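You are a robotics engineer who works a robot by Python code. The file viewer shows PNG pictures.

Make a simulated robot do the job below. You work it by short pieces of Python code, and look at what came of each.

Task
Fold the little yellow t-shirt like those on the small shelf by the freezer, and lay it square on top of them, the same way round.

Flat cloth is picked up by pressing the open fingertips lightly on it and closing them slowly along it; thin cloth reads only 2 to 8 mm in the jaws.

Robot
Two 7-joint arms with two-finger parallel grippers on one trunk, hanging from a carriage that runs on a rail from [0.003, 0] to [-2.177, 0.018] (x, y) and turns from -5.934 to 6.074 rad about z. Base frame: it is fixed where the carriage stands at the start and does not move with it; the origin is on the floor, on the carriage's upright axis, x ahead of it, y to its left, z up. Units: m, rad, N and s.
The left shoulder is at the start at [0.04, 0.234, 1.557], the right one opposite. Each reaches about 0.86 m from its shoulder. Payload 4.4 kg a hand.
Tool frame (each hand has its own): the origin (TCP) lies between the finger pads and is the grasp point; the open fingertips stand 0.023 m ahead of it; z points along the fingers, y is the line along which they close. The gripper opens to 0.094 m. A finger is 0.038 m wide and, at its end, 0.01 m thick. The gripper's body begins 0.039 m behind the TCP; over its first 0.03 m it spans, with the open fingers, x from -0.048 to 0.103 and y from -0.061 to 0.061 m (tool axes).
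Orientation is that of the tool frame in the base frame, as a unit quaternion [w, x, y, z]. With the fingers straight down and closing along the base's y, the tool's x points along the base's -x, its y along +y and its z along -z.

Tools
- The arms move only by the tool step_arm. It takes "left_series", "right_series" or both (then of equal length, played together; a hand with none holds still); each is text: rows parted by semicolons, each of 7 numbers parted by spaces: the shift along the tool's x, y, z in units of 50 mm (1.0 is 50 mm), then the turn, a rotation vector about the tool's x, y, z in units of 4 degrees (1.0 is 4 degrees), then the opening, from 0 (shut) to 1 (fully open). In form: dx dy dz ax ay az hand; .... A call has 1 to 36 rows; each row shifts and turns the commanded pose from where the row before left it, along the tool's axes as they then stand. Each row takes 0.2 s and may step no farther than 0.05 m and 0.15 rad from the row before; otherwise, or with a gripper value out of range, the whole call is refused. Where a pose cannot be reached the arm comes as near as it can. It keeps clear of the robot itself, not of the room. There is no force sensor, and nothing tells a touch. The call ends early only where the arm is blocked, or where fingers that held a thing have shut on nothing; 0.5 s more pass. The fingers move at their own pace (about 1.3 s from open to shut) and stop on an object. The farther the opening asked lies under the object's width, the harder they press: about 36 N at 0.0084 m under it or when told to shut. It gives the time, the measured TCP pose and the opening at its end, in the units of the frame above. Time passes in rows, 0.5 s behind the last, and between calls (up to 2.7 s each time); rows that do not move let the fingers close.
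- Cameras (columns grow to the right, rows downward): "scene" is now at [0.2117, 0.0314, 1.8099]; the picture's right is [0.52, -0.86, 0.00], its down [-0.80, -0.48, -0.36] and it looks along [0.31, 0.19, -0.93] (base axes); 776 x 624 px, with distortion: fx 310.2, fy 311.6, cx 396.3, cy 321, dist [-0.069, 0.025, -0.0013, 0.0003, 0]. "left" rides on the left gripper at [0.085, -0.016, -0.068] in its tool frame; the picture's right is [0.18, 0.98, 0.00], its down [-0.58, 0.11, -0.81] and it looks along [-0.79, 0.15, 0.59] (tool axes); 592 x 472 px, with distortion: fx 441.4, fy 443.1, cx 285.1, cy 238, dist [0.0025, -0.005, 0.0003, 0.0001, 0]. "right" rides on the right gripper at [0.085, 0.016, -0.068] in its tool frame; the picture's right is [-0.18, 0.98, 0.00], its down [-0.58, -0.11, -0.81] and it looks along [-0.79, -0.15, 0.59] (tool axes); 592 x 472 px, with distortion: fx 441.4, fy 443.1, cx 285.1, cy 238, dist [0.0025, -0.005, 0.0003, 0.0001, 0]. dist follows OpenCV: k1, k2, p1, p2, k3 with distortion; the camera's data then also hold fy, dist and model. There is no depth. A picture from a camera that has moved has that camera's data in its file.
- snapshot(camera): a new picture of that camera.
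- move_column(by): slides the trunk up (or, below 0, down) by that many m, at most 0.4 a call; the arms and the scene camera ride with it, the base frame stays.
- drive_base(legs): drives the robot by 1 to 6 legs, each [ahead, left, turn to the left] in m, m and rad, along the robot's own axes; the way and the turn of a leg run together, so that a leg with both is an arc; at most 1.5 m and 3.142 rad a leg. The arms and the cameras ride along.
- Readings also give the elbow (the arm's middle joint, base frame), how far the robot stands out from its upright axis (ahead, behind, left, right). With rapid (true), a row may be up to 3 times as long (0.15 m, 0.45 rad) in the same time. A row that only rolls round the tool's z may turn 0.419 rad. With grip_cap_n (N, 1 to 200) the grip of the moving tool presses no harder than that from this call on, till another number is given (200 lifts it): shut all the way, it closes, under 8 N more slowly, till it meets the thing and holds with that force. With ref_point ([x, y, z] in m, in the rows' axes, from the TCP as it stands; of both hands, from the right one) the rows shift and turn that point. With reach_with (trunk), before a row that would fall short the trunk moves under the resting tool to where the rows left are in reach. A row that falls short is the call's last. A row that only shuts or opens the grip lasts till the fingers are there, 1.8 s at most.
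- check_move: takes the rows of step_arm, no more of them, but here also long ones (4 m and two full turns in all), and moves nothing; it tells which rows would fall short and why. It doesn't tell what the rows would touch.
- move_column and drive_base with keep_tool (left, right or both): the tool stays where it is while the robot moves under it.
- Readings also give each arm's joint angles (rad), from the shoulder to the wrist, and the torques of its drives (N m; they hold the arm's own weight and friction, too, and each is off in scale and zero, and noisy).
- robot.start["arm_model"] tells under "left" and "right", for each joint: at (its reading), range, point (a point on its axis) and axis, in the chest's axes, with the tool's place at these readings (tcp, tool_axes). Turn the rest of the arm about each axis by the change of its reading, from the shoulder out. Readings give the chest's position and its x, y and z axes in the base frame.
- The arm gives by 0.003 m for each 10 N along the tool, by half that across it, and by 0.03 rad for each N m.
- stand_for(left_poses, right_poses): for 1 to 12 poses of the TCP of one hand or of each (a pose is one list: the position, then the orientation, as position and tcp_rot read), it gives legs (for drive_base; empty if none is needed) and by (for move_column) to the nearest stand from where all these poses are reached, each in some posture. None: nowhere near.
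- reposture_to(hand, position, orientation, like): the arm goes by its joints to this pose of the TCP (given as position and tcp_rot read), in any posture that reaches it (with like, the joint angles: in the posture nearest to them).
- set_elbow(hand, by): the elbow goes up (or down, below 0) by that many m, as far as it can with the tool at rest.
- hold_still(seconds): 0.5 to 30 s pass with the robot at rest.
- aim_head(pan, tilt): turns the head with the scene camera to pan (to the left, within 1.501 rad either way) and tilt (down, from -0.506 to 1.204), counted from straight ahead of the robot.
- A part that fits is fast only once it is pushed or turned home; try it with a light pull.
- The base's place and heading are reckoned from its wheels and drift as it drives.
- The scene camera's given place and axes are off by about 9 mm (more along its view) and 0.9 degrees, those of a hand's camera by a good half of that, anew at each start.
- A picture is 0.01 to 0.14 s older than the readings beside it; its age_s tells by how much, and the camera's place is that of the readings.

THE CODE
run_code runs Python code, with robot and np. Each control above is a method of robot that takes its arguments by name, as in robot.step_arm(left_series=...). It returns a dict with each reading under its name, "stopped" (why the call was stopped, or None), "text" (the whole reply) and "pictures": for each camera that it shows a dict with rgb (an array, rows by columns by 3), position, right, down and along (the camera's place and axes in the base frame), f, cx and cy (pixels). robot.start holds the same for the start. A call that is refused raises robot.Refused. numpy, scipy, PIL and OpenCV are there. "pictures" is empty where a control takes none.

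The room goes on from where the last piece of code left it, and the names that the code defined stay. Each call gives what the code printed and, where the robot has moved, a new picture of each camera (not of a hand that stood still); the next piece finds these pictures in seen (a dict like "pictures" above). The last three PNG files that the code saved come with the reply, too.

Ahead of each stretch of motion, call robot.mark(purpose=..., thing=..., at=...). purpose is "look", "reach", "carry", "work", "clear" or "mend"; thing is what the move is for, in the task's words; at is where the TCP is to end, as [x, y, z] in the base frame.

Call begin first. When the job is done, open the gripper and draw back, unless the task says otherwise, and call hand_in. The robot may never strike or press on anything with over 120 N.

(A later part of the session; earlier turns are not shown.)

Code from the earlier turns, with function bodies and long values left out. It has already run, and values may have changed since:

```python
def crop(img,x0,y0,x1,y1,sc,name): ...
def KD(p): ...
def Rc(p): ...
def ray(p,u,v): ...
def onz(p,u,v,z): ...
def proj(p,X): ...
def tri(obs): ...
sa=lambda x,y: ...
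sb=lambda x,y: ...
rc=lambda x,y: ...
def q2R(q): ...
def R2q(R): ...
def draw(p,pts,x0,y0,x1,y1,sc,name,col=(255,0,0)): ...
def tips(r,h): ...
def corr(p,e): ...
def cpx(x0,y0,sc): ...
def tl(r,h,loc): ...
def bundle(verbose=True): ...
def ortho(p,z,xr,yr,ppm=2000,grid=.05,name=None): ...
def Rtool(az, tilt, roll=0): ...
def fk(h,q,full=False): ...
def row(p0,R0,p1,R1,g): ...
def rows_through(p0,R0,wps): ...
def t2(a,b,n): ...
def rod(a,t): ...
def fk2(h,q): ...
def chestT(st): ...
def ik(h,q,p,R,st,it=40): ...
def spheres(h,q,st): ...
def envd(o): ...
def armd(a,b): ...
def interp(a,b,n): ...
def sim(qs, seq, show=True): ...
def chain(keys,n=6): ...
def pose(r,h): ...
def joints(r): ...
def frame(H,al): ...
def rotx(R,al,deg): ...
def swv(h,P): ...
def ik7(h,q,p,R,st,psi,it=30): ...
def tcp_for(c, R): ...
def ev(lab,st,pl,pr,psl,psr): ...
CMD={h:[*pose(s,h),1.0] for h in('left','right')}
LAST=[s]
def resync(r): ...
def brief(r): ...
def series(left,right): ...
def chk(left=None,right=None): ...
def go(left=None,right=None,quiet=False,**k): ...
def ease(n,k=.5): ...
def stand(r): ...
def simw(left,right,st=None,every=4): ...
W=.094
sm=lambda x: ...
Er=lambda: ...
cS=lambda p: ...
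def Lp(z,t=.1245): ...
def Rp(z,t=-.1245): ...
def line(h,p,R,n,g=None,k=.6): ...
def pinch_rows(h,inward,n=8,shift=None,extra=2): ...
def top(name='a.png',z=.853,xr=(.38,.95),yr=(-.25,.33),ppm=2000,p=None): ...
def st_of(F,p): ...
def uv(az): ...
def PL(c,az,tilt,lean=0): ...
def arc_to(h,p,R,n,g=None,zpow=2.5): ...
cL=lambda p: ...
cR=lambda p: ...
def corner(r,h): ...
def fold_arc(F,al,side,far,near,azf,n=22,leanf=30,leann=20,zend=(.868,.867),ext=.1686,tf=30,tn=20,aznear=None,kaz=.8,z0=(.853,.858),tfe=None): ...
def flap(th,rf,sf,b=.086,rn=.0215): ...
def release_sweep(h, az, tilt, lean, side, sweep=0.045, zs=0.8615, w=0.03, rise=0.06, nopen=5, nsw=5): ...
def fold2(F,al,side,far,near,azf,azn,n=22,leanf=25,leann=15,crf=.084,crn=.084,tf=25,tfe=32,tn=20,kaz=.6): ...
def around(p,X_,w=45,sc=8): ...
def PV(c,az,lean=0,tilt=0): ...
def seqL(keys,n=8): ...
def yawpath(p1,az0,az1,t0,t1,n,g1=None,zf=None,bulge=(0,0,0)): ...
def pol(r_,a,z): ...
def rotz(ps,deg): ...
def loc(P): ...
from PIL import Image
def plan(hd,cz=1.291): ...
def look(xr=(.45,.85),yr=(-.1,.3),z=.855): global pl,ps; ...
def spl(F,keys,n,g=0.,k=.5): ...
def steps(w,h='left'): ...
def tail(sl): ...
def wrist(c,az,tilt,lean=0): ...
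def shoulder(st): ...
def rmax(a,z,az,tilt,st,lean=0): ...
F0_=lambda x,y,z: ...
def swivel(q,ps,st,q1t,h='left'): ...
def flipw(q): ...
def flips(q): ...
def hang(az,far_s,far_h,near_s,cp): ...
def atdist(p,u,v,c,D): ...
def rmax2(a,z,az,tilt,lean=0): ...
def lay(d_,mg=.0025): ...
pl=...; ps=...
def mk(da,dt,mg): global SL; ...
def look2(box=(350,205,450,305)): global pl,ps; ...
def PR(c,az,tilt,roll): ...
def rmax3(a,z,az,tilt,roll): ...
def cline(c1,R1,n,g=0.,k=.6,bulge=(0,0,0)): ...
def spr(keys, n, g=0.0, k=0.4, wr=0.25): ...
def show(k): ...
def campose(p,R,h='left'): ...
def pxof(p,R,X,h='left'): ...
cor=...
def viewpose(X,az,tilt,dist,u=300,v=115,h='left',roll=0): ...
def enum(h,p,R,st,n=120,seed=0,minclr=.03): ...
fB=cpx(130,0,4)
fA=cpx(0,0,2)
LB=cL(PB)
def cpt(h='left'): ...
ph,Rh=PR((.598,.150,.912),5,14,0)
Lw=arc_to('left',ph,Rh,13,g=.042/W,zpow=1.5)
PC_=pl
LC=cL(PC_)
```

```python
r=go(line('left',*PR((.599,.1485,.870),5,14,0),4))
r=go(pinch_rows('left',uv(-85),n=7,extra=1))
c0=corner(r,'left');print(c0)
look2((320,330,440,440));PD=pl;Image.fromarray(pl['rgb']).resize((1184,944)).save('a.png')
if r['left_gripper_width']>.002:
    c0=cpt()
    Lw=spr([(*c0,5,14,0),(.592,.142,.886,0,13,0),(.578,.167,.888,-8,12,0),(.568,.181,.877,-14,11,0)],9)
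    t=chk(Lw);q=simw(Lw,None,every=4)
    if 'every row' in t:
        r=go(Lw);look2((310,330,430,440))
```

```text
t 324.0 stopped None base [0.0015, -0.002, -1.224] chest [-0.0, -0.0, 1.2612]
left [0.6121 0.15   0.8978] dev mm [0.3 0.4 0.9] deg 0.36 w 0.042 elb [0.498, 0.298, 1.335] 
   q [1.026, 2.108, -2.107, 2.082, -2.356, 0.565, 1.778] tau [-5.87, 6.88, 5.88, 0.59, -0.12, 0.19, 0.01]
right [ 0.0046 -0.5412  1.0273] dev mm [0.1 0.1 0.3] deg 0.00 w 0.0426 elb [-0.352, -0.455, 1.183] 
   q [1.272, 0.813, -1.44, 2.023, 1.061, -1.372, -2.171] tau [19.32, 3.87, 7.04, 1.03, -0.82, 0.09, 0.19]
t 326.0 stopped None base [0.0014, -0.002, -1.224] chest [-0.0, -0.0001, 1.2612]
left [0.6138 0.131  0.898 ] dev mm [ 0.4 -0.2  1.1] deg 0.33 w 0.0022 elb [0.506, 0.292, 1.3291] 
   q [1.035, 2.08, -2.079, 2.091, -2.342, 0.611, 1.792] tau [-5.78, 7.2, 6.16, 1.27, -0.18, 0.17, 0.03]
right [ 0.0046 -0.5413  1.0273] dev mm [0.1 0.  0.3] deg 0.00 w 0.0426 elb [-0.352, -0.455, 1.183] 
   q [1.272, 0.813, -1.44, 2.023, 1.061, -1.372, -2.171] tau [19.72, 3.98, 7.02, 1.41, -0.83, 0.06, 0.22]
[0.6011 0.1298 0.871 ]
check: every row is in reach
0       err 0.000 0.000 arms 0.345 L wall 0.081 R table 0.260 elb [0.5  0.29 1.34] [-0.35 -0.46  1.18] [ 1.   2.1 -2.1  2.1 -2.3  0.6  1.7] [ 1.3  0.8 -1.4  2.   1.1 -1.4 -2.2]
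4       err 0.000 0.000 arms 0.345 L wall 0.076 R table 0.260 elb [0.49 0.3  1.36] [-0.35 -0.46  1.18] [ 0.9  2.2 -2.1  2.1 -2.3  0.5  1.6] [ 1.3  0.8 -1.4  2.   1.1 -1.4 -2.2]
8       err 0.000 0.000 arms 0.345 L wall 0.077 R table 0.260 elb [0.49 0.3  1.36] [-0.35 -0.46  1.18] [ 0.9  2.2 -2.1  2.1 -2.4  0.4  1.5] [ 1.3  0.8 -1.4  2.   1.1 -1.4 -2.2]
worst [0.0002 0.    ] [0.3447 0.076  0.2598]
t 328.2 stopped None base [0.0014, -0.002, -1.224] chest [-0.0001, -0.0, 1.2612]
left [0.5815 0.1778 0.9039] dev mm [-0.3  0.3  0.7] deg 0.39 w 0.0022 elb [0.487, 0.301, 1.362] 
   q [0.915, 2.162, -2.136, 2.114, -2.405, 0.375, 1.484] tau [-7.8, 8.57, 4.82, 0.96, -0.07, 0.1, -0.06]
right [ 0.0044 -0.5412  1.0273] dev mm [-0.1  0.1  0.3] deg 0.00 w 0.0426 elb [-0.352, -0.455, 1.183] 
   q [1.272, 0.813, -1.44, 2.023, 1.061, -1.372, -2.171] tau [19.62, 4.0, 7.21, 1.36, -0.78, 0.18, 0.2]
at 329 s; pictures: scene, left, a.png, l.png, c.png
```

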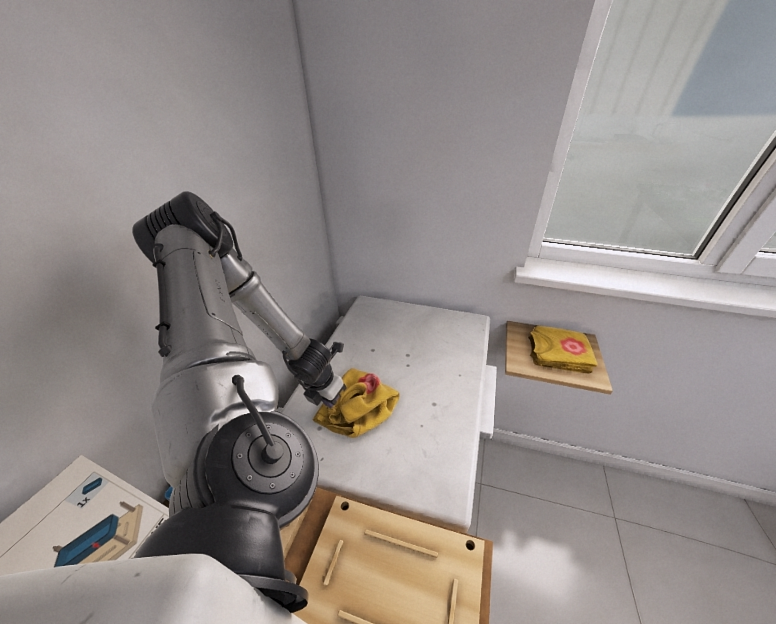

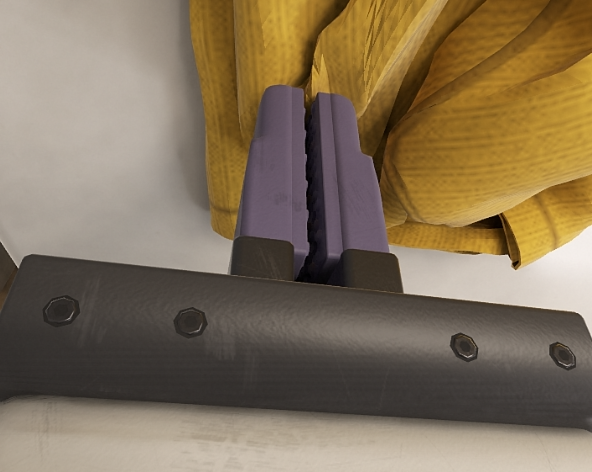

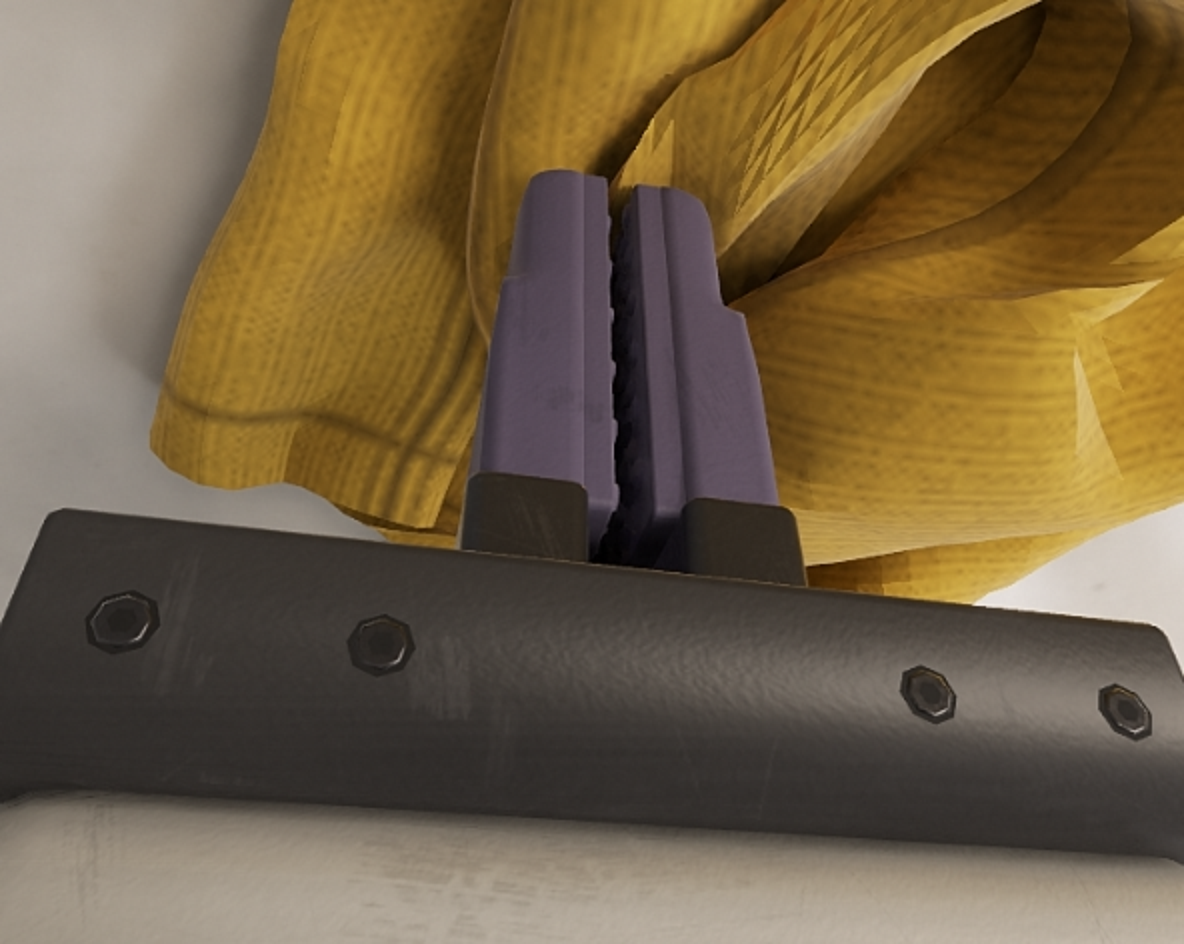

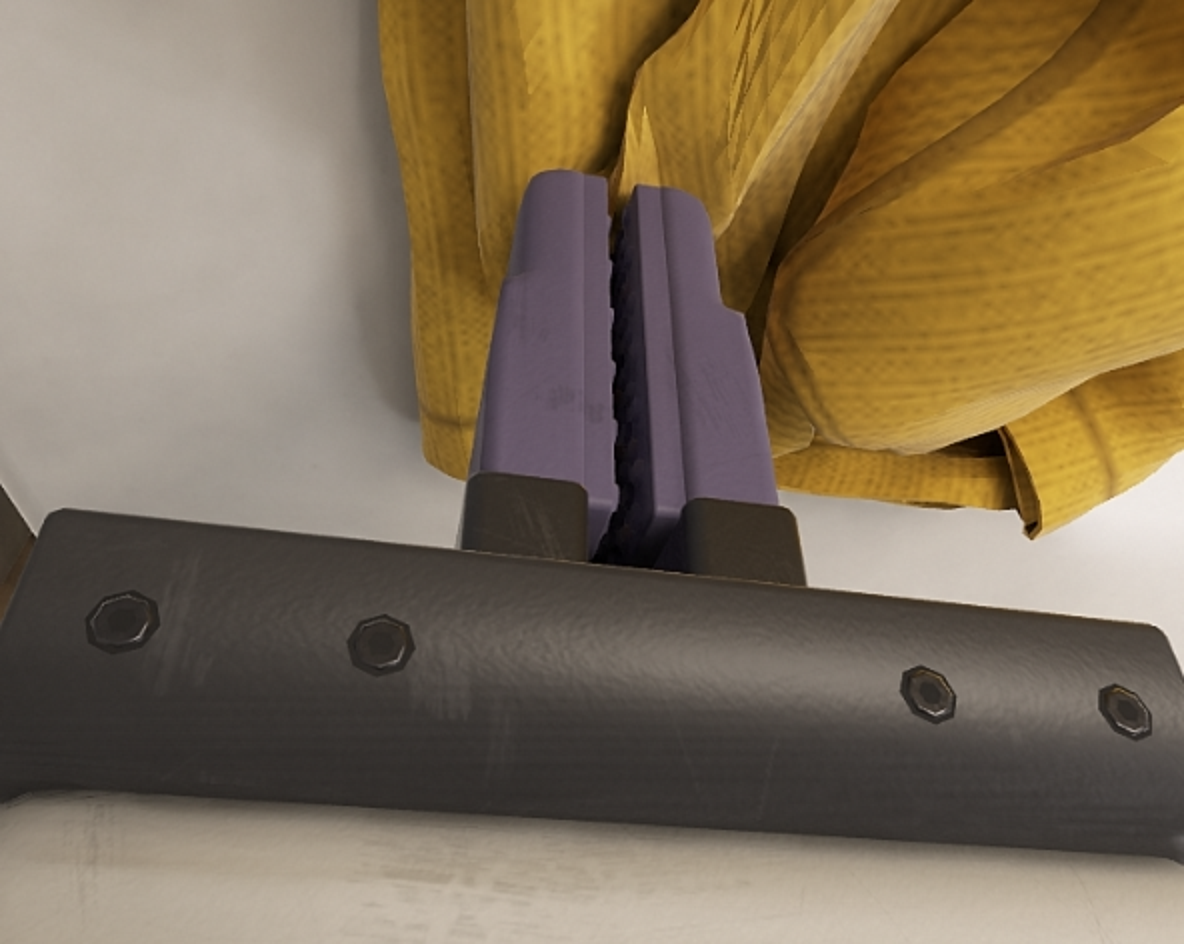

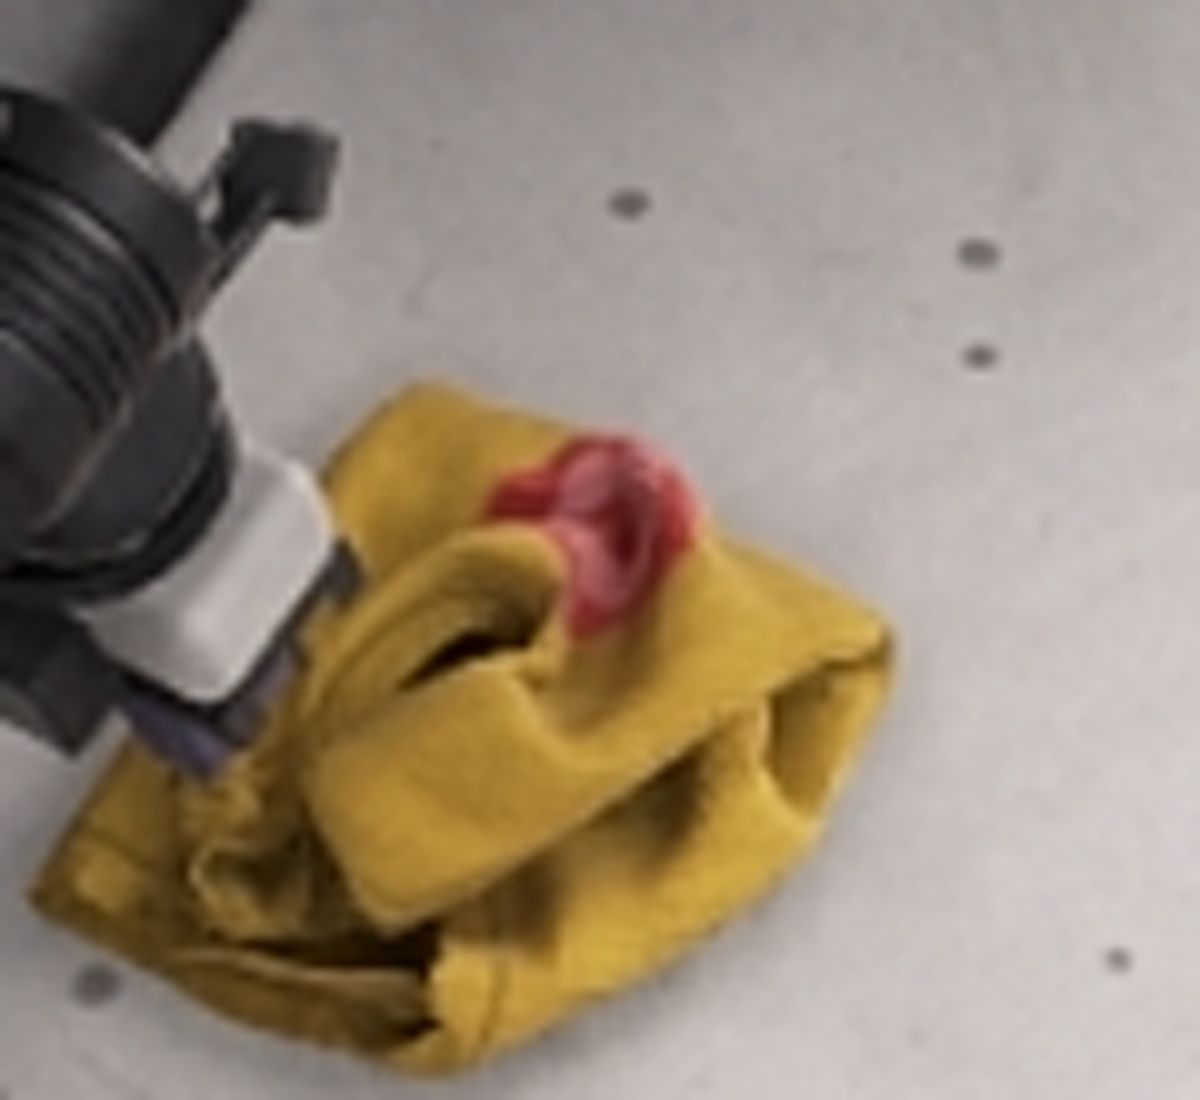

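```python
resync(r);p_,R_=pose(r,'left')
pLn=PL(cpt(),-14,11,-25)
for nm,pp in(('now',(p_,R_)),('lean',pLn)):
  for st_ in((-42,1.26),(-30,1.26),(-35,1.36)):
    s_=enum('left',*pp,st_,n=120,minclr=.02);print(nm,st_,len(s_))
    seen_=[]
    for x in s_:
        k_=(np.sign(x[1][2]),np.sign(x[1][5]),round(x[2][1]/.04),round(x[2][2]/.06))
        if k_ not in seen_: seen_.append(k_);print('   ',x)
```

```text
1.12], 'pegs', 0.149)
    (0.21, [1.13, -0.19, 1.79, 2.06, -0.85, -1.5, 1.69], [0.41, -0.11, 1.09], 'table', 0.133)
    (0.2, [1.09, -0.2, 1.76, 2.06, -0.83, -1.53, 1.72], [0.4, -0.1, 1.08], 'table', 0.122)
    (0.2, [1.05, -0.2, 1.72, 2.06, 2.33, 1.56, -1.4], [0.4, -0.1, 1.07], 'table', 0.11)
    (0.19, [0.95, -0.21, 1.62, 2.06, 2.39, 1.65, -1.31], [0.38, -0.09, 1.04], 'table', 0.079)
    (0.19, [0.83, -0.21, 1.51, 2.06, -0.68, -1.73, 1.93], [0.36, -0.07, 1.01], 'table', 0.048)
    (0.19, [0.75, -0.21, 1.44, 2.06, 2.52, 1.78, -1.15], [0.35, -0.06, 0.99], 'table', 0.029)
now (-30, 1.26) 30
    (0.04, [-1.05, 2.52, -0.14, 1.96, -2.58, 0.18, 2.23], [0.5, 0.23, 1.38], 'wall', 0.14)
    (0.09, [-1.05, 2.48, -0.11, 1.96, 0.74, -0.21, -1.12], [0.5, 0.25, 1.38], 'wall', 0.125)
    (0.11, [-1.04, 2.27, 0.06, 1.96, 1.07, -0.4, -1.6], [0.49, 0.32, 1.36], 'wall', 0.058)
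    (0.02, [1.85, 0.03, 2.55, 1.96, 2.0, 0.6, -1.89], [0.48, 0.02, 1.34], 'pegs', 0.147)
    (0.02, [1.85, 0.03, 2.55, 1.96, -1.14, -0.6, 1.25], [0.48, 0.02, 1.34], 'pegs', 0.147)
    (0.21, [1.71, -0.14, 2.36, 1.96, 2.02, 0.83, -1.73], [0.46, -0.03, 1.29], 'pegs', 0.147)
    (0.17, [1.6, -0.23, 2.22, 1.96, 2.05, 0.97, -1.64], [0.44, -0.06, 1.25], 'pegs', 0.148)
    (0.08, [1.46, -0.32, 2.05, 1.96, -1.04, -1.13, 1.6], [0.42, -0.08, 1.21], 'pegs', 0.149)
    (0.02, [1.31, -0.38, 1.87, 1.96, 2.16, 1.28, -1.44], [0.39, -0.09, 1.16], 'pegs', 0.15)
    (0.02, [1.3, -0.38, 1.86, 1.96, -0.98, -1.29, 1.71], [0.39, -0.09, 1.16], 'pegs', 0.15)
    (0.02, [0.8, -0.38, 1.28, 1.96, 2.43, 1.69, -1.08], [0.32, -0.04, 1.02], 'table', 0.053)
    (0.02, [0.8, -0.38, 1.28, 1.96, -0.71, -1.69, 2.06], [0.32, -0.05, 1.02], 'table', 0.054)
    (0.07, [0.66, -0.33, 1.12, 1.96, 2.54, 1.78, -0.96], [0.31, -0.02, 0.98], 'table', 0.02)
now (-35, 1.36) 33
    (0.03, [1.56, 0.1, 2.54, 1.8, 2.22, 0.7, -1.95], [0.5, 0.0, 1.33], 'pegs', 0.147)
    (0.02, [1.56, 0.11, 2.55, 1.8, -0.92, -0.69, 1.18], [0.5, 0.0, 1.33], 'pegs', 0.147)
    (0.14, [1.48, 0.0, 2.43, 1.8, 2.22, 0.81, -1.83], [0.48, -0.03, 1.3], 'pegs', 0.147)
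    (0.22, [1.42, -0.06, 2.35, 1.8, -0.91, -0.89, 1.39], [0.47, -0.04, 1.28], 'pegs', 0.147)
    (0.19, [1.21, -0.21, 2.07, 1.8, -0.83, -1.11, 1.62], [0.42, -0.07, 1.22], 'pegs', 0.149)
    (0.16, [1.15, -0.25, 2.0, 1.8, 2.34, 1.17, -1.46], [0.4, -0.07, 1.2], 'pegs', 0.149)
    (0.09, [0.9, -0.31, 1.69, 1.8, 2.47, 1.36, -1.24], [0.35, -0.06, 1.13], 'pegs', 0.13)
    (0.08, [0.86, -0.32, 1.64, 1.8, -0.65, -1.39, 1.93], [0.34, -0.06, 1.12], 'pegs', 0.125)
    (0.09, [0.73, -0.32, 1.48, 1.8, 2.57, 1.47, -1.09], [0.32, -0.04, 1.09], 'pegs', 0.105)
    (0.09, [0.69, -0.31, 1.44, 1.8, -0.55, -1.49, 2.08], [0.31, -0.04, 1.08], 'pegs', 0.099)
    (0.11, [0.59, -0.29, 1.32, 1.8, -0.48, -1.55, 2.18], [0.29, -0.02, 1.06], 'pegs', 0.08)
    (0.12, [0.54, -0.28, 1.26, 1.8, 2.7, 1.57, -0.91], [0.29, -0.01, 1.05], 'pegs', 0.071)
    (0.13, [0.5, -0.27, 1.22, 1.8, -0.42, -1.59, 2.27], [0.28, 0.0, 1.04], 'pegs', 0.065)
    (0.13, [0.51, -0.27, 1.23, 1.8, 2.72, 1.58, -0.88], [0.28, 0.0, 1.04], 'pegs', 0.066)
    (0.02, [0.37, -0.21, 1.05, 1.8, 2.84, 1.65, -0.72], [0.26, 0.04, 1.02], 'pegs', 0.04)
    (0.19, [0.38, -0.21, 1.06, 1.8, -0.3, -1.64, 2.41], [0.26, 0.04, 1.02], 'pegs', 0.041)
    (0.22, [0.33, -0.18, 1.0, 1.8, -0.26, -1.66, 2.47], [0.25, 0.06, 1.01], 'pegs', 0.029)
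lean (-42, 1.26) 35
    (0.02, [2.07, 0.75, 2.55, 1.94, 1.59, 0.7, -1.96], [0.55, 0.19, 1.36], 'wall', 0.123)
    (0.41, [-0.74, 2.06, -0.55, 1.94, -1.95, -0.27, 1.35], [0.51, 0.31, 1.36], 'wall', 0.063)
    (0.02, [2.06, 0.74, 2.54, 1.94, -1.55, -0.71, 1.18], [0.55, 0.18, 1.36], 'wall', 0.123)
    (0.46, [-0.7, 2.03, -0.55, 1.94, 1.1, 0.24, -1.72], [0.5, 0.32, 1.36], 'wall', 0.052)
    (0.07, [1.96, 0.64, 2.5, 1.94, 1.67, 0.86, -1.95], [0.55, 0.14, 1.35], 'wall', 0.123)
    (0.02, [-1.13, 2.45, -0.62, 1.94, 1.63, 0.79, -1.95], [0.55, 0.16, 1.35], 'wall', 0.123)
    (0.02, [2.59, 1.2, 2.55, 1.94, 0.64, 0.14, -1.32], [0.49, 0.35, 1.35], 'wall', 0.021)
    (0.02, [-1.13, 2.45, -0.62, 1.94, -1.51, -0.79, 1.19], [0.55, 0.16, 1.35], 'wall', 0.123)
    (0.41, [-0.57, 1.95, -0.59, 1.94, -2.45, -0.15, 1.77], [0.49, 0.35, 1.35], 'wall', 0.024)
    (0.1, [1.9, 0.58, 2.47, 1.94, -1.43, -0.95, 1.21], [0.55, 0.11, 1.34], 'wall', 0.123)
    (0.09, [1.91, 0.59, 2.47, 1.94, 1.7, 0.93, -1.93], [0.55, 0.12, 1.34], 'wall', 0.123)
    (0.12, [1.87, 0.54, 2.45, 1.94, -1.41, -1.0, 1.22], [0.55, 0.1, 1.33], 'wall', 0.123)
    (0.17, [1.79, 0.46, 2.4, 1.94, 1.79, 1.12, -1.9], [0.55, 0.07, 1.31], 'wall', 0.124)
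    (0.27, [1.64, 0.32, 2.29, 1.94, 1.89, 1.33, -1.83], [0.54, 0.02, 1.26], 'wall', 0.125)
    (0.41, [1.46, 0.19, 2.16, 1.94, -1.12, -1.56, 1.4], [0.52, -0.02, 1.2], 'wall', 0.127)
    (0.35, [1.38, 0.14, 2.09, 1.94, -1.06, -1.66, 1.45], [0.5, -0.03, 1.17], 'wall', 0.126)
    (0.3, [1.33, 0.12, 2.05, 1.94, 2.12, 1.71, -1.66], [0.5, -0.04, 1.16], 'wall', 0.125)
    (0.28, [1.31, 0.11, 2.04, 1.94, -1.01, -1.72, 1.49], [0.49, -0.04, 1.15], 'wall', 0.125)
    (0.12, [1.14, 0.04, 1.9, 1.94, -0.86, -1.89, 1.62], [0.46, -0.05, 1.1], 'wall', 0.122)
    (0.07, [1.09, 0.02, 1.86, 1.94, 2.32, 1.93, -1.48], [0.46, -0.04, 1.08], 'wall', 0.122)
lean (-30, 1.26) 30
    (0.02, [-1.12, 2.55, -0.34, 1.85, 1.47, 0.55, -1.79], [0.51, 0.23, 1.37], 'wall', 0.126)
    (0.02, [-1.12, 2.55, -0.34, 1.85, -1.68, -0.55, 1.35], [0.51, 0.23, 1.37], 'wall', 0.126)
    (0.13, [-1.02, 2.23, -0.12, 1.85, -2.28, -0.21, 1.74], [0.48, 0.34, 1.35], 'wall', 0.038)
    (0.14, [-1.01, 2.17, -0.08, 1.85, 0.57, 0.17, -1.14], [0.48, 0.35, 1.35], 'wall', 0.021)
    (0.02, [1.84, 0.27, 2.55, 1.85, 1.72, 0.97, -1.78], [0.51, 0.11, 1.33], 'wall', 0.126)
    (0.02, [1.84, 0.27, 2.55, 1.85, -1.42, -0.97, 1.36], [0.51, 0.11, 1.33], 'wall', 0.126)
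    (0.15, [1.73, 0.13, 2.41, 1.85, 1.82, 1.16, -1.74], [0.51, 0.06, 1.29], 'wall', 0.127)
    (0.2, [1.69, 0.09, 2.37, 1.85, 1.85, 1.22, -1.72], [0.5, 0.05, 1.28], 'wall', 0.126)
    (0.3, [1.6, 0.01, 2.27, 1.85, 1.93, 1.35, -1.67], [0.49, 0.02, 1.25], 'wall', 0.125)
    (0.33, [1.58, -0.01, 2.24, 1.85, -1.2, -1.38, 1.48], [0.49, 0.01, 1.24], 'wall', 0.125)
    (0.26, [1.35, -0.14, 1.99, 1.85, 2.13, 1.65, -1.53], [0.45, -0.02, 1.17], 'wall', 0.122)
    (0.26, [1.35, -0.14, 1.98, 1.85, -1.01, -1.65, 1.62], [0.45, -0.02, 1.17], 'wall', 0.122)
    (0.25, [1.33, -0.15, 1.96, 1.85, -0.99, -1.67, 1.63], [0.45, -0.02, 1.16], 'wall', 0.122)
    (0.24, [1.3, -0.17, 1.92, 1.85, 2.17, 1.7, -1.49], [0.44, -0.02, 1.15], 'wall', 0.122)
    (0.22, [1.26, -0.18, 1.88, 1.85, 2.21, 1.74, -1.46], [0.44, -0.03, 1.14], 'wall', 0.121)
    (0.21, [1.21, -0.19, 1.83, 1.85, -0.9, -1.78, 1.71], [0.43, -0.03, 1.12], 'wall', 0.121)
    (0.08, [1.04, -0.22, 1.64, 1.85, -0.73, -1.93, 1.85], [0.4, -0.02, 1.07], 'pegs', 0.108)
    (0.03, [0.97, -0.22, 1.56, 1.85, 2.48, 1.98, -1.22], [0.39, -0.02, 1.05], 'table', 0.088)
    (0.02, [0.95, -0.22, 1.55, 1.85, -0.64, -1.99, 1.93], [0.39, -0.01, 1.04], 'table', 0.083)
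lean (-35, 1.36) 26
    (0.02, [1.5, 0.31, 2.55, 1.68, 1.94, 1.11, -1.81], [0.53, 0.08, 1.31], 'wall', 0.126)
    (0.02, [1.5, 0.31, 2.54, 1.68, -1.2, -1.11, 1.33], [0.53, 0.08, 1.31], 'wall', 0.126)
    (0.12, [1.43, 0.22, 2.45, 1.68, 2.01, 1.22, -1.76], [0.52, 0.05, 1.29], 'wall', 0.127)
    (0.33, [1.27, 0.06, 2.23, 1.68, -0.95, -1.45, 1.52], [0.48, 0.01, 1.23], 'wall', 0.124)
    (0.4, [1.18, 0.0, 2.13, 1.68, 2.27, 1.54, -1.55], [0.46, -0.0, 1.2], 'wall', 0.123)
    (0.23, [0.9, -0.12, 1.79, 1.68, -0.57, -1.77, 1.85], [0.4, -0.01, 1.12], 'wall', 0.118)
    (0.22, [0.87, -0.12, 1.76, 1.68, 2.6, 1.79, -1.26], [0.39, -0.01, 1.11], 'wall', 0.118)
    (0.13, [0.76, -0.14, 1.63, 1.68, 2.73, 1.85, -1.15], [0.37, 0.01, 1.09], 'pegs', 0.094)
    (0.16, [0.76, -0.14, 1.63, 1.68, -0.41, -1.85, 2.0], [0.37, 0.01, 1.09], 'pegs', 0.094)
    (0.11, [0.61, -0.13, 1.46, 1.68, -0.23, -1.9, 2.16], [0.34, 0.03, 1.05], 'pegs', 0.06)
    (0.08, [0.42, -0.09, 1.24, 1.68, 0.01, -1.92, 2.39], [0.3, 0.07, 1.02], 'pegs', 0.022)
at 329 s; pictures: none, as the robot has not moved
```

```python
robot.mark(purpose='mend',thing='near shoulder of the yellow t-shirt',at=[.52,.04,.93])
r=robot.drive_base(legs=[[0,0,float(np.radians(18))]],keep_tool='left');LAST[0]=r;brief(r);resync(r)
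print(envd(spheres('left',joints(r)['left'],stand(r))))
if not r['stopped'] and r['left_elbow'][1]<.315:
    r=robot.drive_base(legs=[[0,0,float(np.radians(12))]],keep_tool='left');LAST[0]=r;brief(r);resync(r)
    print(envd(spheres('left',joints(r)['left'],stand(r))))
```

```text
t 333.6 stopped stopped in leg 1: the robot was blocked (the scanner: something stands in an arm's way); the commanded pose is now the measured one base [-0.0003, 0.001, -0.949] chest [-0.0, -0.0001, 1.2621]
left [0.5816 0.1781 0.9038] dev mm [ 0.1  0.3 -0.1] deg 0.26 w 0.0022 elb [0.471, 0.371, 1.32] 
   q [0.81, 1.892, -1.74, 2.115, -2.201, 0.621, 1.3] tau [1.02, 9.63, 7.33, 1.18, -0.07, -0.01, -0.07]
right [ 0.1518 -0.5195  1.0273] dev mm [147.4  21.7   0. ] deg 15.90 w 0.0426 elb [-0.215, -0.533, 1.183] 
   q [1.271, 0.813, -1.44, 2.023, 1.059, -1.37, -2.171] tau [19.88, 3.71, 6.96, 1.68, -0.8, 0.07, 0.23]
{'wall': np.float64(0.003042872354012016), 'poster': np.float64(0.18883201395920363), 'pegs': np.float64(0.14786272552450724), 'table': np.float64(0.16242349367662523), 'lid': np.float64(0.08575031437990757)}
at 334 s; pictures: scene, right
```

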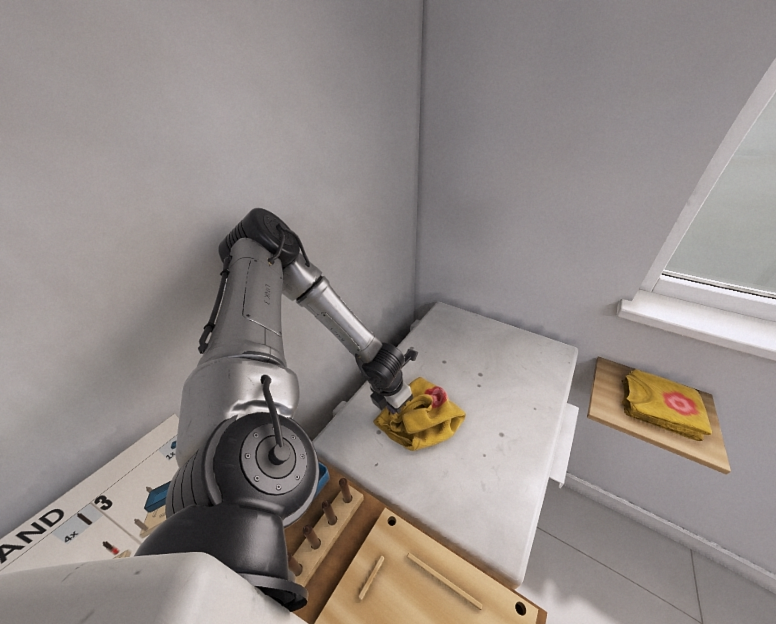

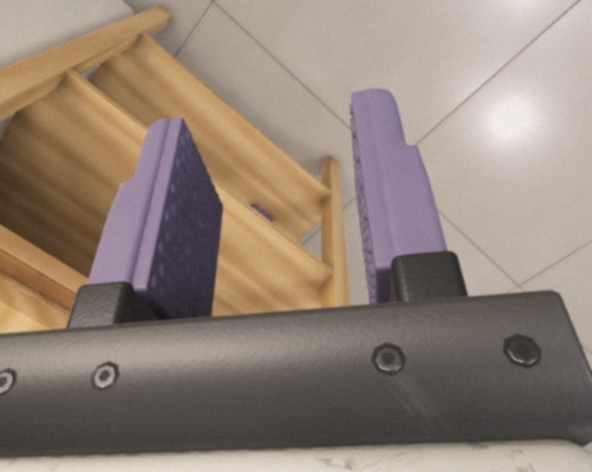

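```python
r=robot.set_elbow(hand='left',by=.08);LAST[0]=r;brief(r);resync(r)
print(r['text'][:300]);print(envd(spheres('left',joints(r)['left'],stand(r))))
```

```text
t 338.6 stopped None base [-0.0003, 0.0011, -0.949] chest [0.0, -0.0002, 1.2615]
left [0.5816 0.1777 0.9039] dev mm [ 0.  -0.4  0.1] deg 0.11 w 0.0022 elb [0.526, 0.279, 1.3749] 
   q [-0.202, 1.967, -1.031, 2.117, -2.594, 0.342, 1.929] tau [6.01, 13.31, 2.96, 0.29, 0.01, 0.19, -0.06]
right [ 0.152  -0.5196  1.0274] dev mm [ 0.2 -0.1  0.1] deg 0.00 w 0.0426 elb [-0.215, -0.533, 1.183] 
   q [1.272, 0.813, -1.44, 2.023, 1.061, -1.372, -2.171] tau [19.65, 3.95, 7.02, 1.41, -0.75, 0.12, 0.16]
time_s: 338.6
left_position: [0.5816, 0.1777, 0.9039]
left_tcp_rot: [0.012, 0.988, -0.12, 0.095]
left_gripper_width: 0.0022
left_joint angles: [-0.202, 1.967, -1.031, 2.117, -2.594, 0.342, 1.929]
left_joint torques: [6.01, 13.31, 2.96, 0.29, 0.01, 0.19, -0.06]
left_elbow: [0.526, 0.279, 1.3749]
left
{'wall': np.float64(0.09607651054742522), 'poster': np.float64(0.24075353549587863), 'pegs': np.float64(0.15352640942110585), 'table': np.float64(0.16256639085343702), 'lid': np.float64(0.08612430428872322)}
at 339 s; pictures: scene
```

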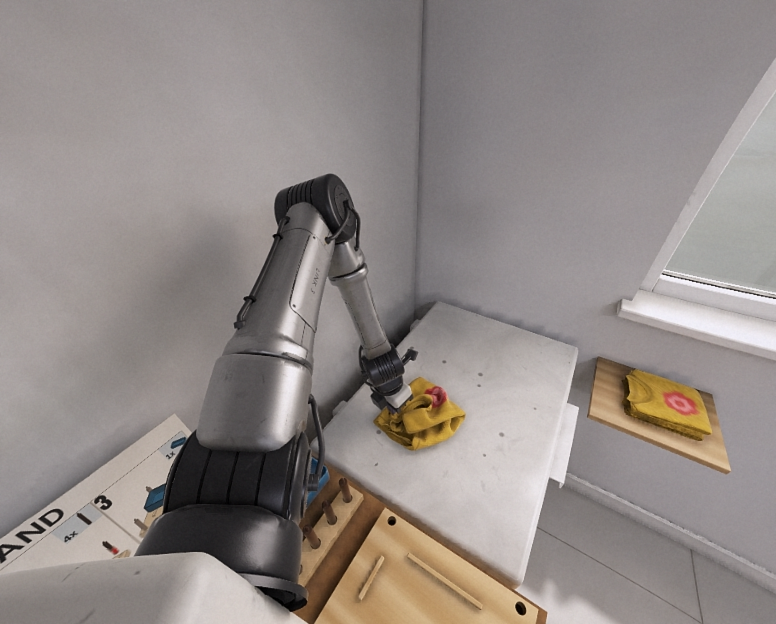

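```python
qR=joints(r)['right']
for hd_ in(-54,-45,-35,-25,-15,-5):
    out=[]
    for c_,az_,ti_ in(((.53,.09,.87),45,40),((.53,.09,.87),80,30),((.55,.11,.875),45,55),((.50,.02,.87),30,25)):
        s_=enum('right',*PL(c_,az_,ti_),(hd_,1.26),n=40,minclr=.01)
        s_.sort(key=lambda x:-x[0]);out.append((len(s_),s_[0][:3] if s_ else None))
    print(hd_);[print('   ',o_) for o_ in out]
```

```text
-54
    (0, None)
    (0, None)
    (0, None)
    (0, None)
-45
    (0, None)
    (0, None)
    (0, None)
    (0, None)
-35
    (0, None)
    (0, None)
    (0, None)
    (10, (0.04, [1.03, -0.36, -1.61, 1.14, -2.28, 1.1, 0.44], [0.23, -0.25, 1.08]))
-25
    (15, (0.14, [1.11, -0.26, -1.72, 1.16, -2.25, 0.72, 0.42], [0.28, -0.25, 1.1]))
    (0, None)
    (17, (0.16, [1.0, -0.25, -1.65, 1.13, -2.5, 0.49, 0.49], [0.26, -0.25, 1.07]))
    (11, (0.23, [1.08, -0.17, -1.62, 1.31, -2.29, 1.12, 0.61], [0.27, -0.28, 1.09]))
-15
    (9, (0.34, [1.1, -0.06, -1.66, 1.33, -2.38, 0.79, 0.58], [0.31, -0.27, 1.09]))
    (12, (0.25, [1.15, -0.15, -1.61, 1.07, 1.43, -0.92, 2.65], [0.32, -0.24, 1.11]))
    (8, (0.19, [0.96, -0.05, -1.54, 1.31, -2.67, 0.6, 0.61], [0.29, -0.27, 1.05]))
    (8, (0.43, [1.05, 0.03, -1.54, 1.47, -2.37, 1.19, 0.72], [0.3, -0.3, 1.07]))
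-5
    (8, (0.38, [1.12, 0.14, -1.67, 1.49, -2.48, 0.83, 0.77], [0.35, -0.29, 1.1]))
    (7, (0.42, [0.87, 0.02, -1.15, 1.28, -2.14, 1.2, -0.45], [0.31, -0.24, 1.03]))
    (6, (0.43, [1.39, 0.03, -2.13, 1.47, 0.11, -0.55, -1.45], [0.39, -0.25, 1.18]))
    (8, (0.44, [1.02, 0.22, -1.49, 1.62, -2.42, 1.24, 0.83], [0.33, -0.32, 1.07]))
at 339 s; pictures: none, as the robot has not moved
```

```python
c0=cpt();rel=[]
for i in range(1,4): rel.append((*PR(c0+uv(76)*.008*(i-1)/2+[0,0,.001*i],-14,11,0),.022/W*min(1,i/2.5)))
c=c0+uv(76)*.008+[0,0,.003]
up=spr([(*c,-14,11,0),(c[0],c[1]+.002,.915,-12,13,0),(.56,.16,.965,0,22,0),(.555,.115,1.0,15,32,0)],9,g=.022/W)
up=[(a,b,(.022+(.09-.022)*sm((i-2)/6))/W) for i,(a,b,_) in enumerate(up)]
Lw=rel+up;print(steps(Lw));t=chk(Lw);q=simw(Lw,None,every=3)
print(pxof(*Lw[-1][:2],cor+[-.02,.02,0]).tolist())
```

```text
(np.float64(0.0234), 0.107)
check: every row is in reach
0       err 0.000 0.000 arms 0.345 L lid 0.087 R table 0.262 elb [0.53 0.28 1.38] [-0.21 -0.53  1.18] [-0.2  2.  -1.   2.1 -2.6  0.3  1.9] [ 1.3  0.8 -1.4  2.   1.1 -1.4 -2.2]
3       err 0.000 0.000 arms 0.345 L wall 0.096 R table 0.262 elb [0.52 0.28 1.39] [-0.21 -0.53  1.18] [-0.2  2.  -1.1  2.1 -2.6  0.3  2. ] [ 1.3  0.8 -1.4  2.   1.1 -1.4 -2.2]
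6       err 0.000 0.000 arms 0.345 L wall 0.078 R table 0.262 elb [0.49 0.3  1.43] [-0.21 -0.53  1.18] [ 0.1  2.1 -1.2  2.3 -2.6  0.5  2.1] [ 1.3  0.8 -1.4  2.   1.1 -1.4 -2.2]
9       err 0.000 0.000 arms 0.345 L wall 0.067 R table 0.262 elb [0.48 0.31 1.43] [-0.21 -0.53  1.18] [ 0.2  2.1 -1.1  2.5 -2.6  0.9  2.3] [ 1.3  0.8 -1.4  2.   1.1 -1.4 -2.2]
11      err 0.007 0.000 arms 0.345 L wall 0.069 R table 0.262 elb [0.49 0.31 1.41] [-0.21 -0.53  1.18] [ 0.1  2.1 -0.9  2.5 -2.5  1.1  2.4] [ 1.3  0.8 -1.4  2.   1.1 -1.4 -2.2]
worst [0.0068 0.    ] [0.3447 0.0673 0.2618]
[[80.0, 74.0], [227.0, 182.0], [407.0, 137.0], [490.0, 55.0], [313.0, -234.0]]
at 339 s; pictures: scene
```

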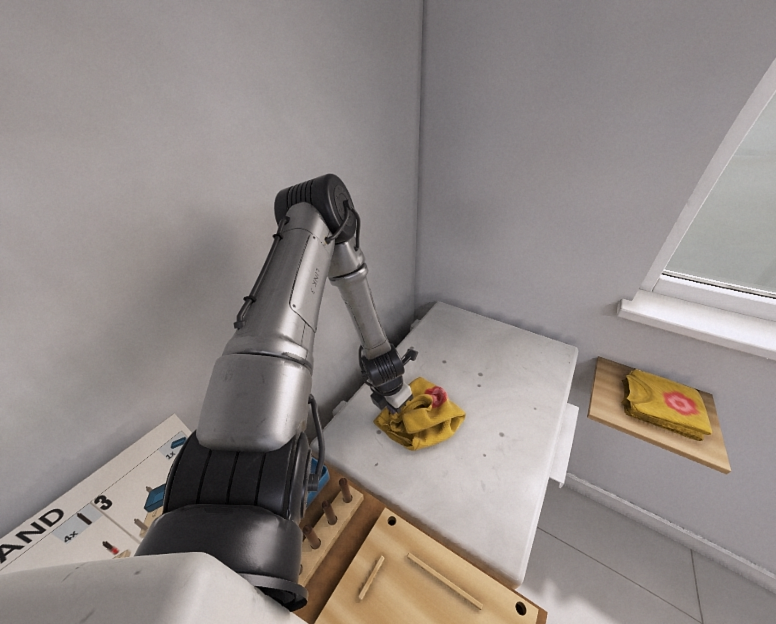

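```python
up=spr([(*c,-14,11,0),(c[0],c[1]+.002,.915,-12,13,0),(.573,.16,.955,0,20,0),(.58,.115,.985,15,28,0)],9,g=.022/W)
up=[(a,b,(.022+(.09-.022)*sm((i-2)/6))/W) for i,(a,b,_) in enumerate(up)]
Lw=rel+up;t=chk(Lw)
if 'every row' in t:
    robot.mark(purpose='mend',thing='near hem corner of the yellow t-shirt',at=[float(x) for x in Lw[-1][0]])
    r=go(Lw);look2((365,360,485,470));PE=pl;SE=ps
```

```text
check: every row is in reach
t 341.6 stopped None base [-0.0003, 0.001, -0.949] chest [-0.0001, 0.0001, 1.2618]
left [0.5854 0.1169 1.0143] dev mm [-0.4  0.4  0.1] deg 0.47 w 0.0899 elb [0.493, 0.311, 1.403] 
   q [0.169, 2.023, -0.955, 2.4, -2.396, 0.984, 2.276] tau [5.49, 11.9, 7.04, 0.98, -0.16, 0.53, -0.1]
right [ 0.1518 -0.5193  1.0273] dev mm [-0.2  0.3 -0.1] deg 0.00 w 0.0426 elb [-0.215, -0.533, 1.183] 
   q [1.271, 0.813, -1.44, 2.023, 1.061, -1.37, -2.171] tau [19.63, 3.97, 6.92, 1.49, -0.76, 0.19, 0.19]
at 342 s; pictures: scene, left, l.png, c.png
```

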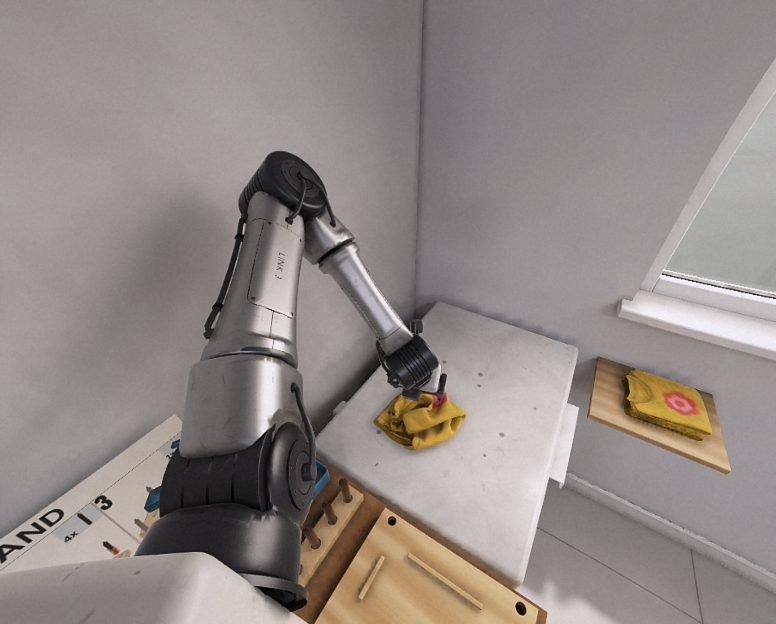

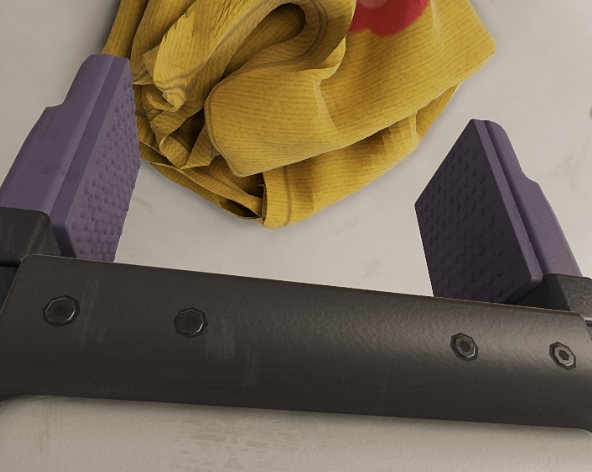

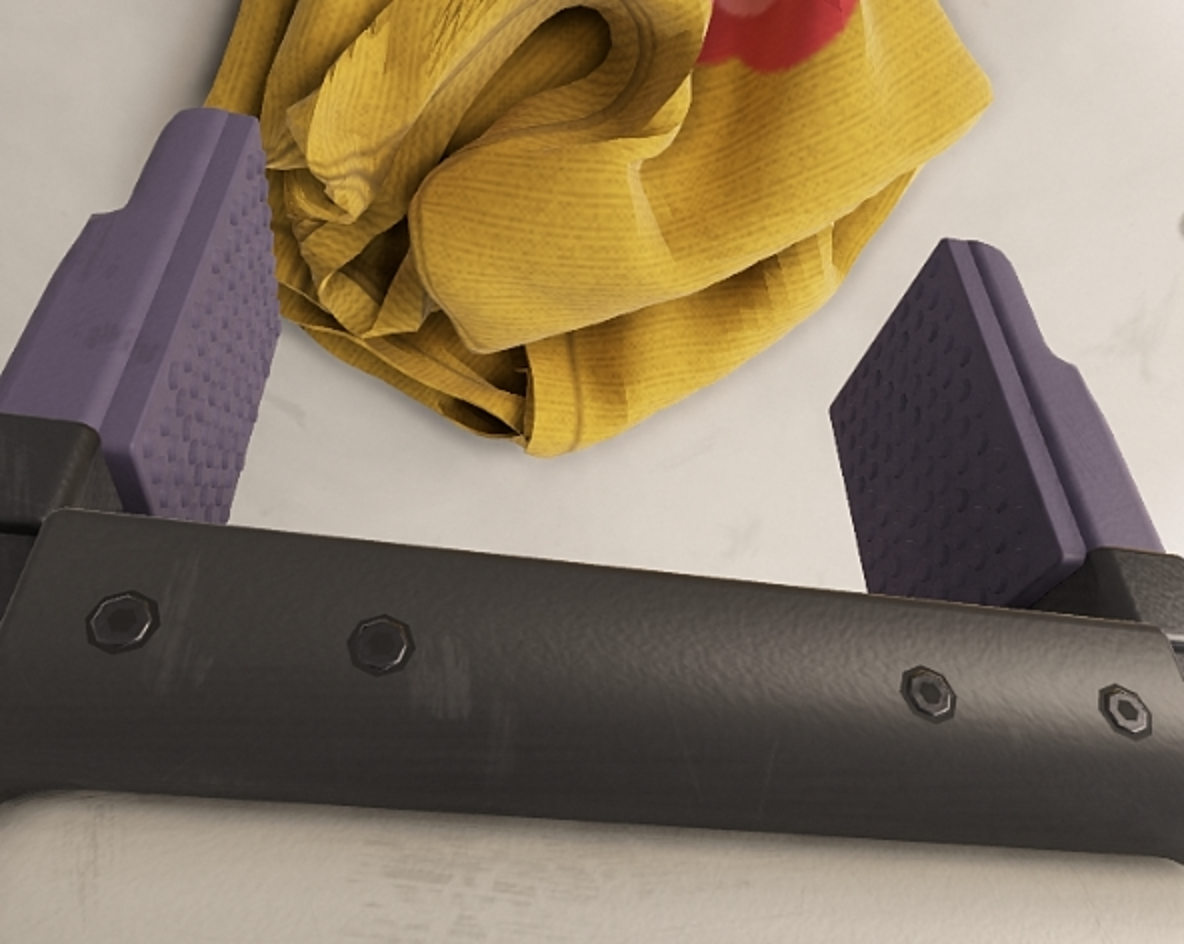

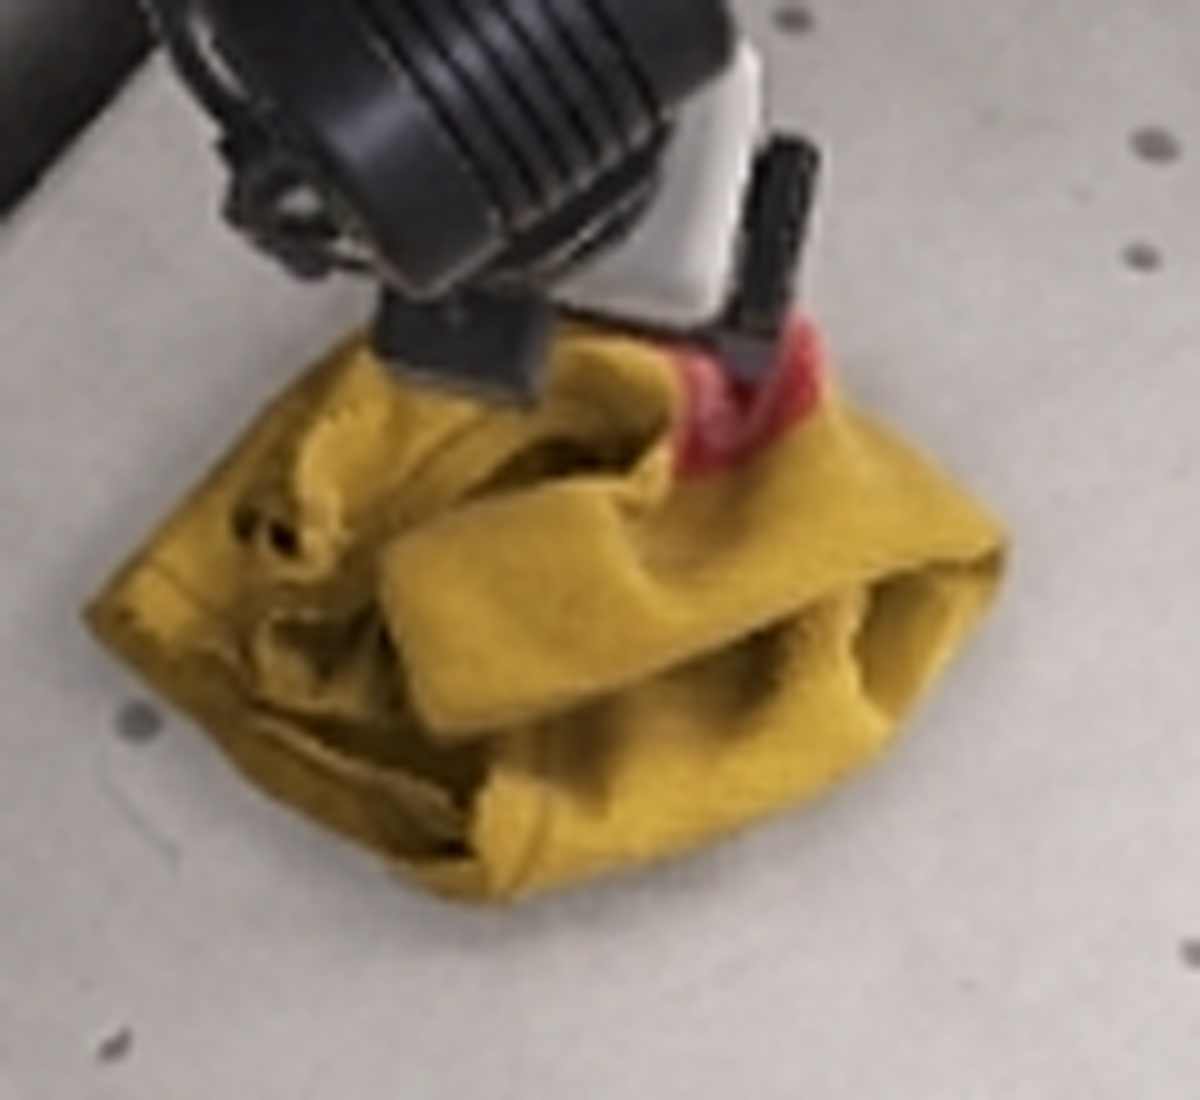

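```python
LE=cL(PE);Sg=cS(SE);fS=cpx(365,360,10)
for nm,a,b in(('near sh corner',(482,352),(445,738)),('near neck',(415,200),(385,545)),('far seam tip',(357,215),(312,575)),('kink',(635,160),(603,497)),('hem fold',(530,452),(498,900)),('nearfold',(992,95),(1005,545)),('backcollar',(372,337),(262,695)),('diag',(840,280),(888,735))):
    X_,e_=tri([(LE,*fA(*a)),(Sg,*fS(*b))]);print(nm,X_.round(4),np.round(e_,4))
ortho(LE,.885,(.49,.71),(.0,.24),4500,grid=.02,name='o.png');0
```

```text
near sh corner [0.5441 0.1144 0.8682] [0.0005 0.0005]
near neck [0.5778 0.1491 0.8796] [0.0012 0.0012]
far seam tip [0.566  0.1627 0.8709] [0.002 0.002]
kink [0.6105 0.1041 0.8933] [0.0022 0.0022]
hem fold [0.5173 0.0857 0.8604] [0.0012 0.0012]
nearfold [0.6657 0.0168 0.8683] [0.0015 0.0015]
backcollar [0.533  0.1517 0.8692] [0.0065 0.0065]
diag [0.6056 0.0229 0.8588] [0.0005 0.0005]
at 342 s; pictures: o.png
```

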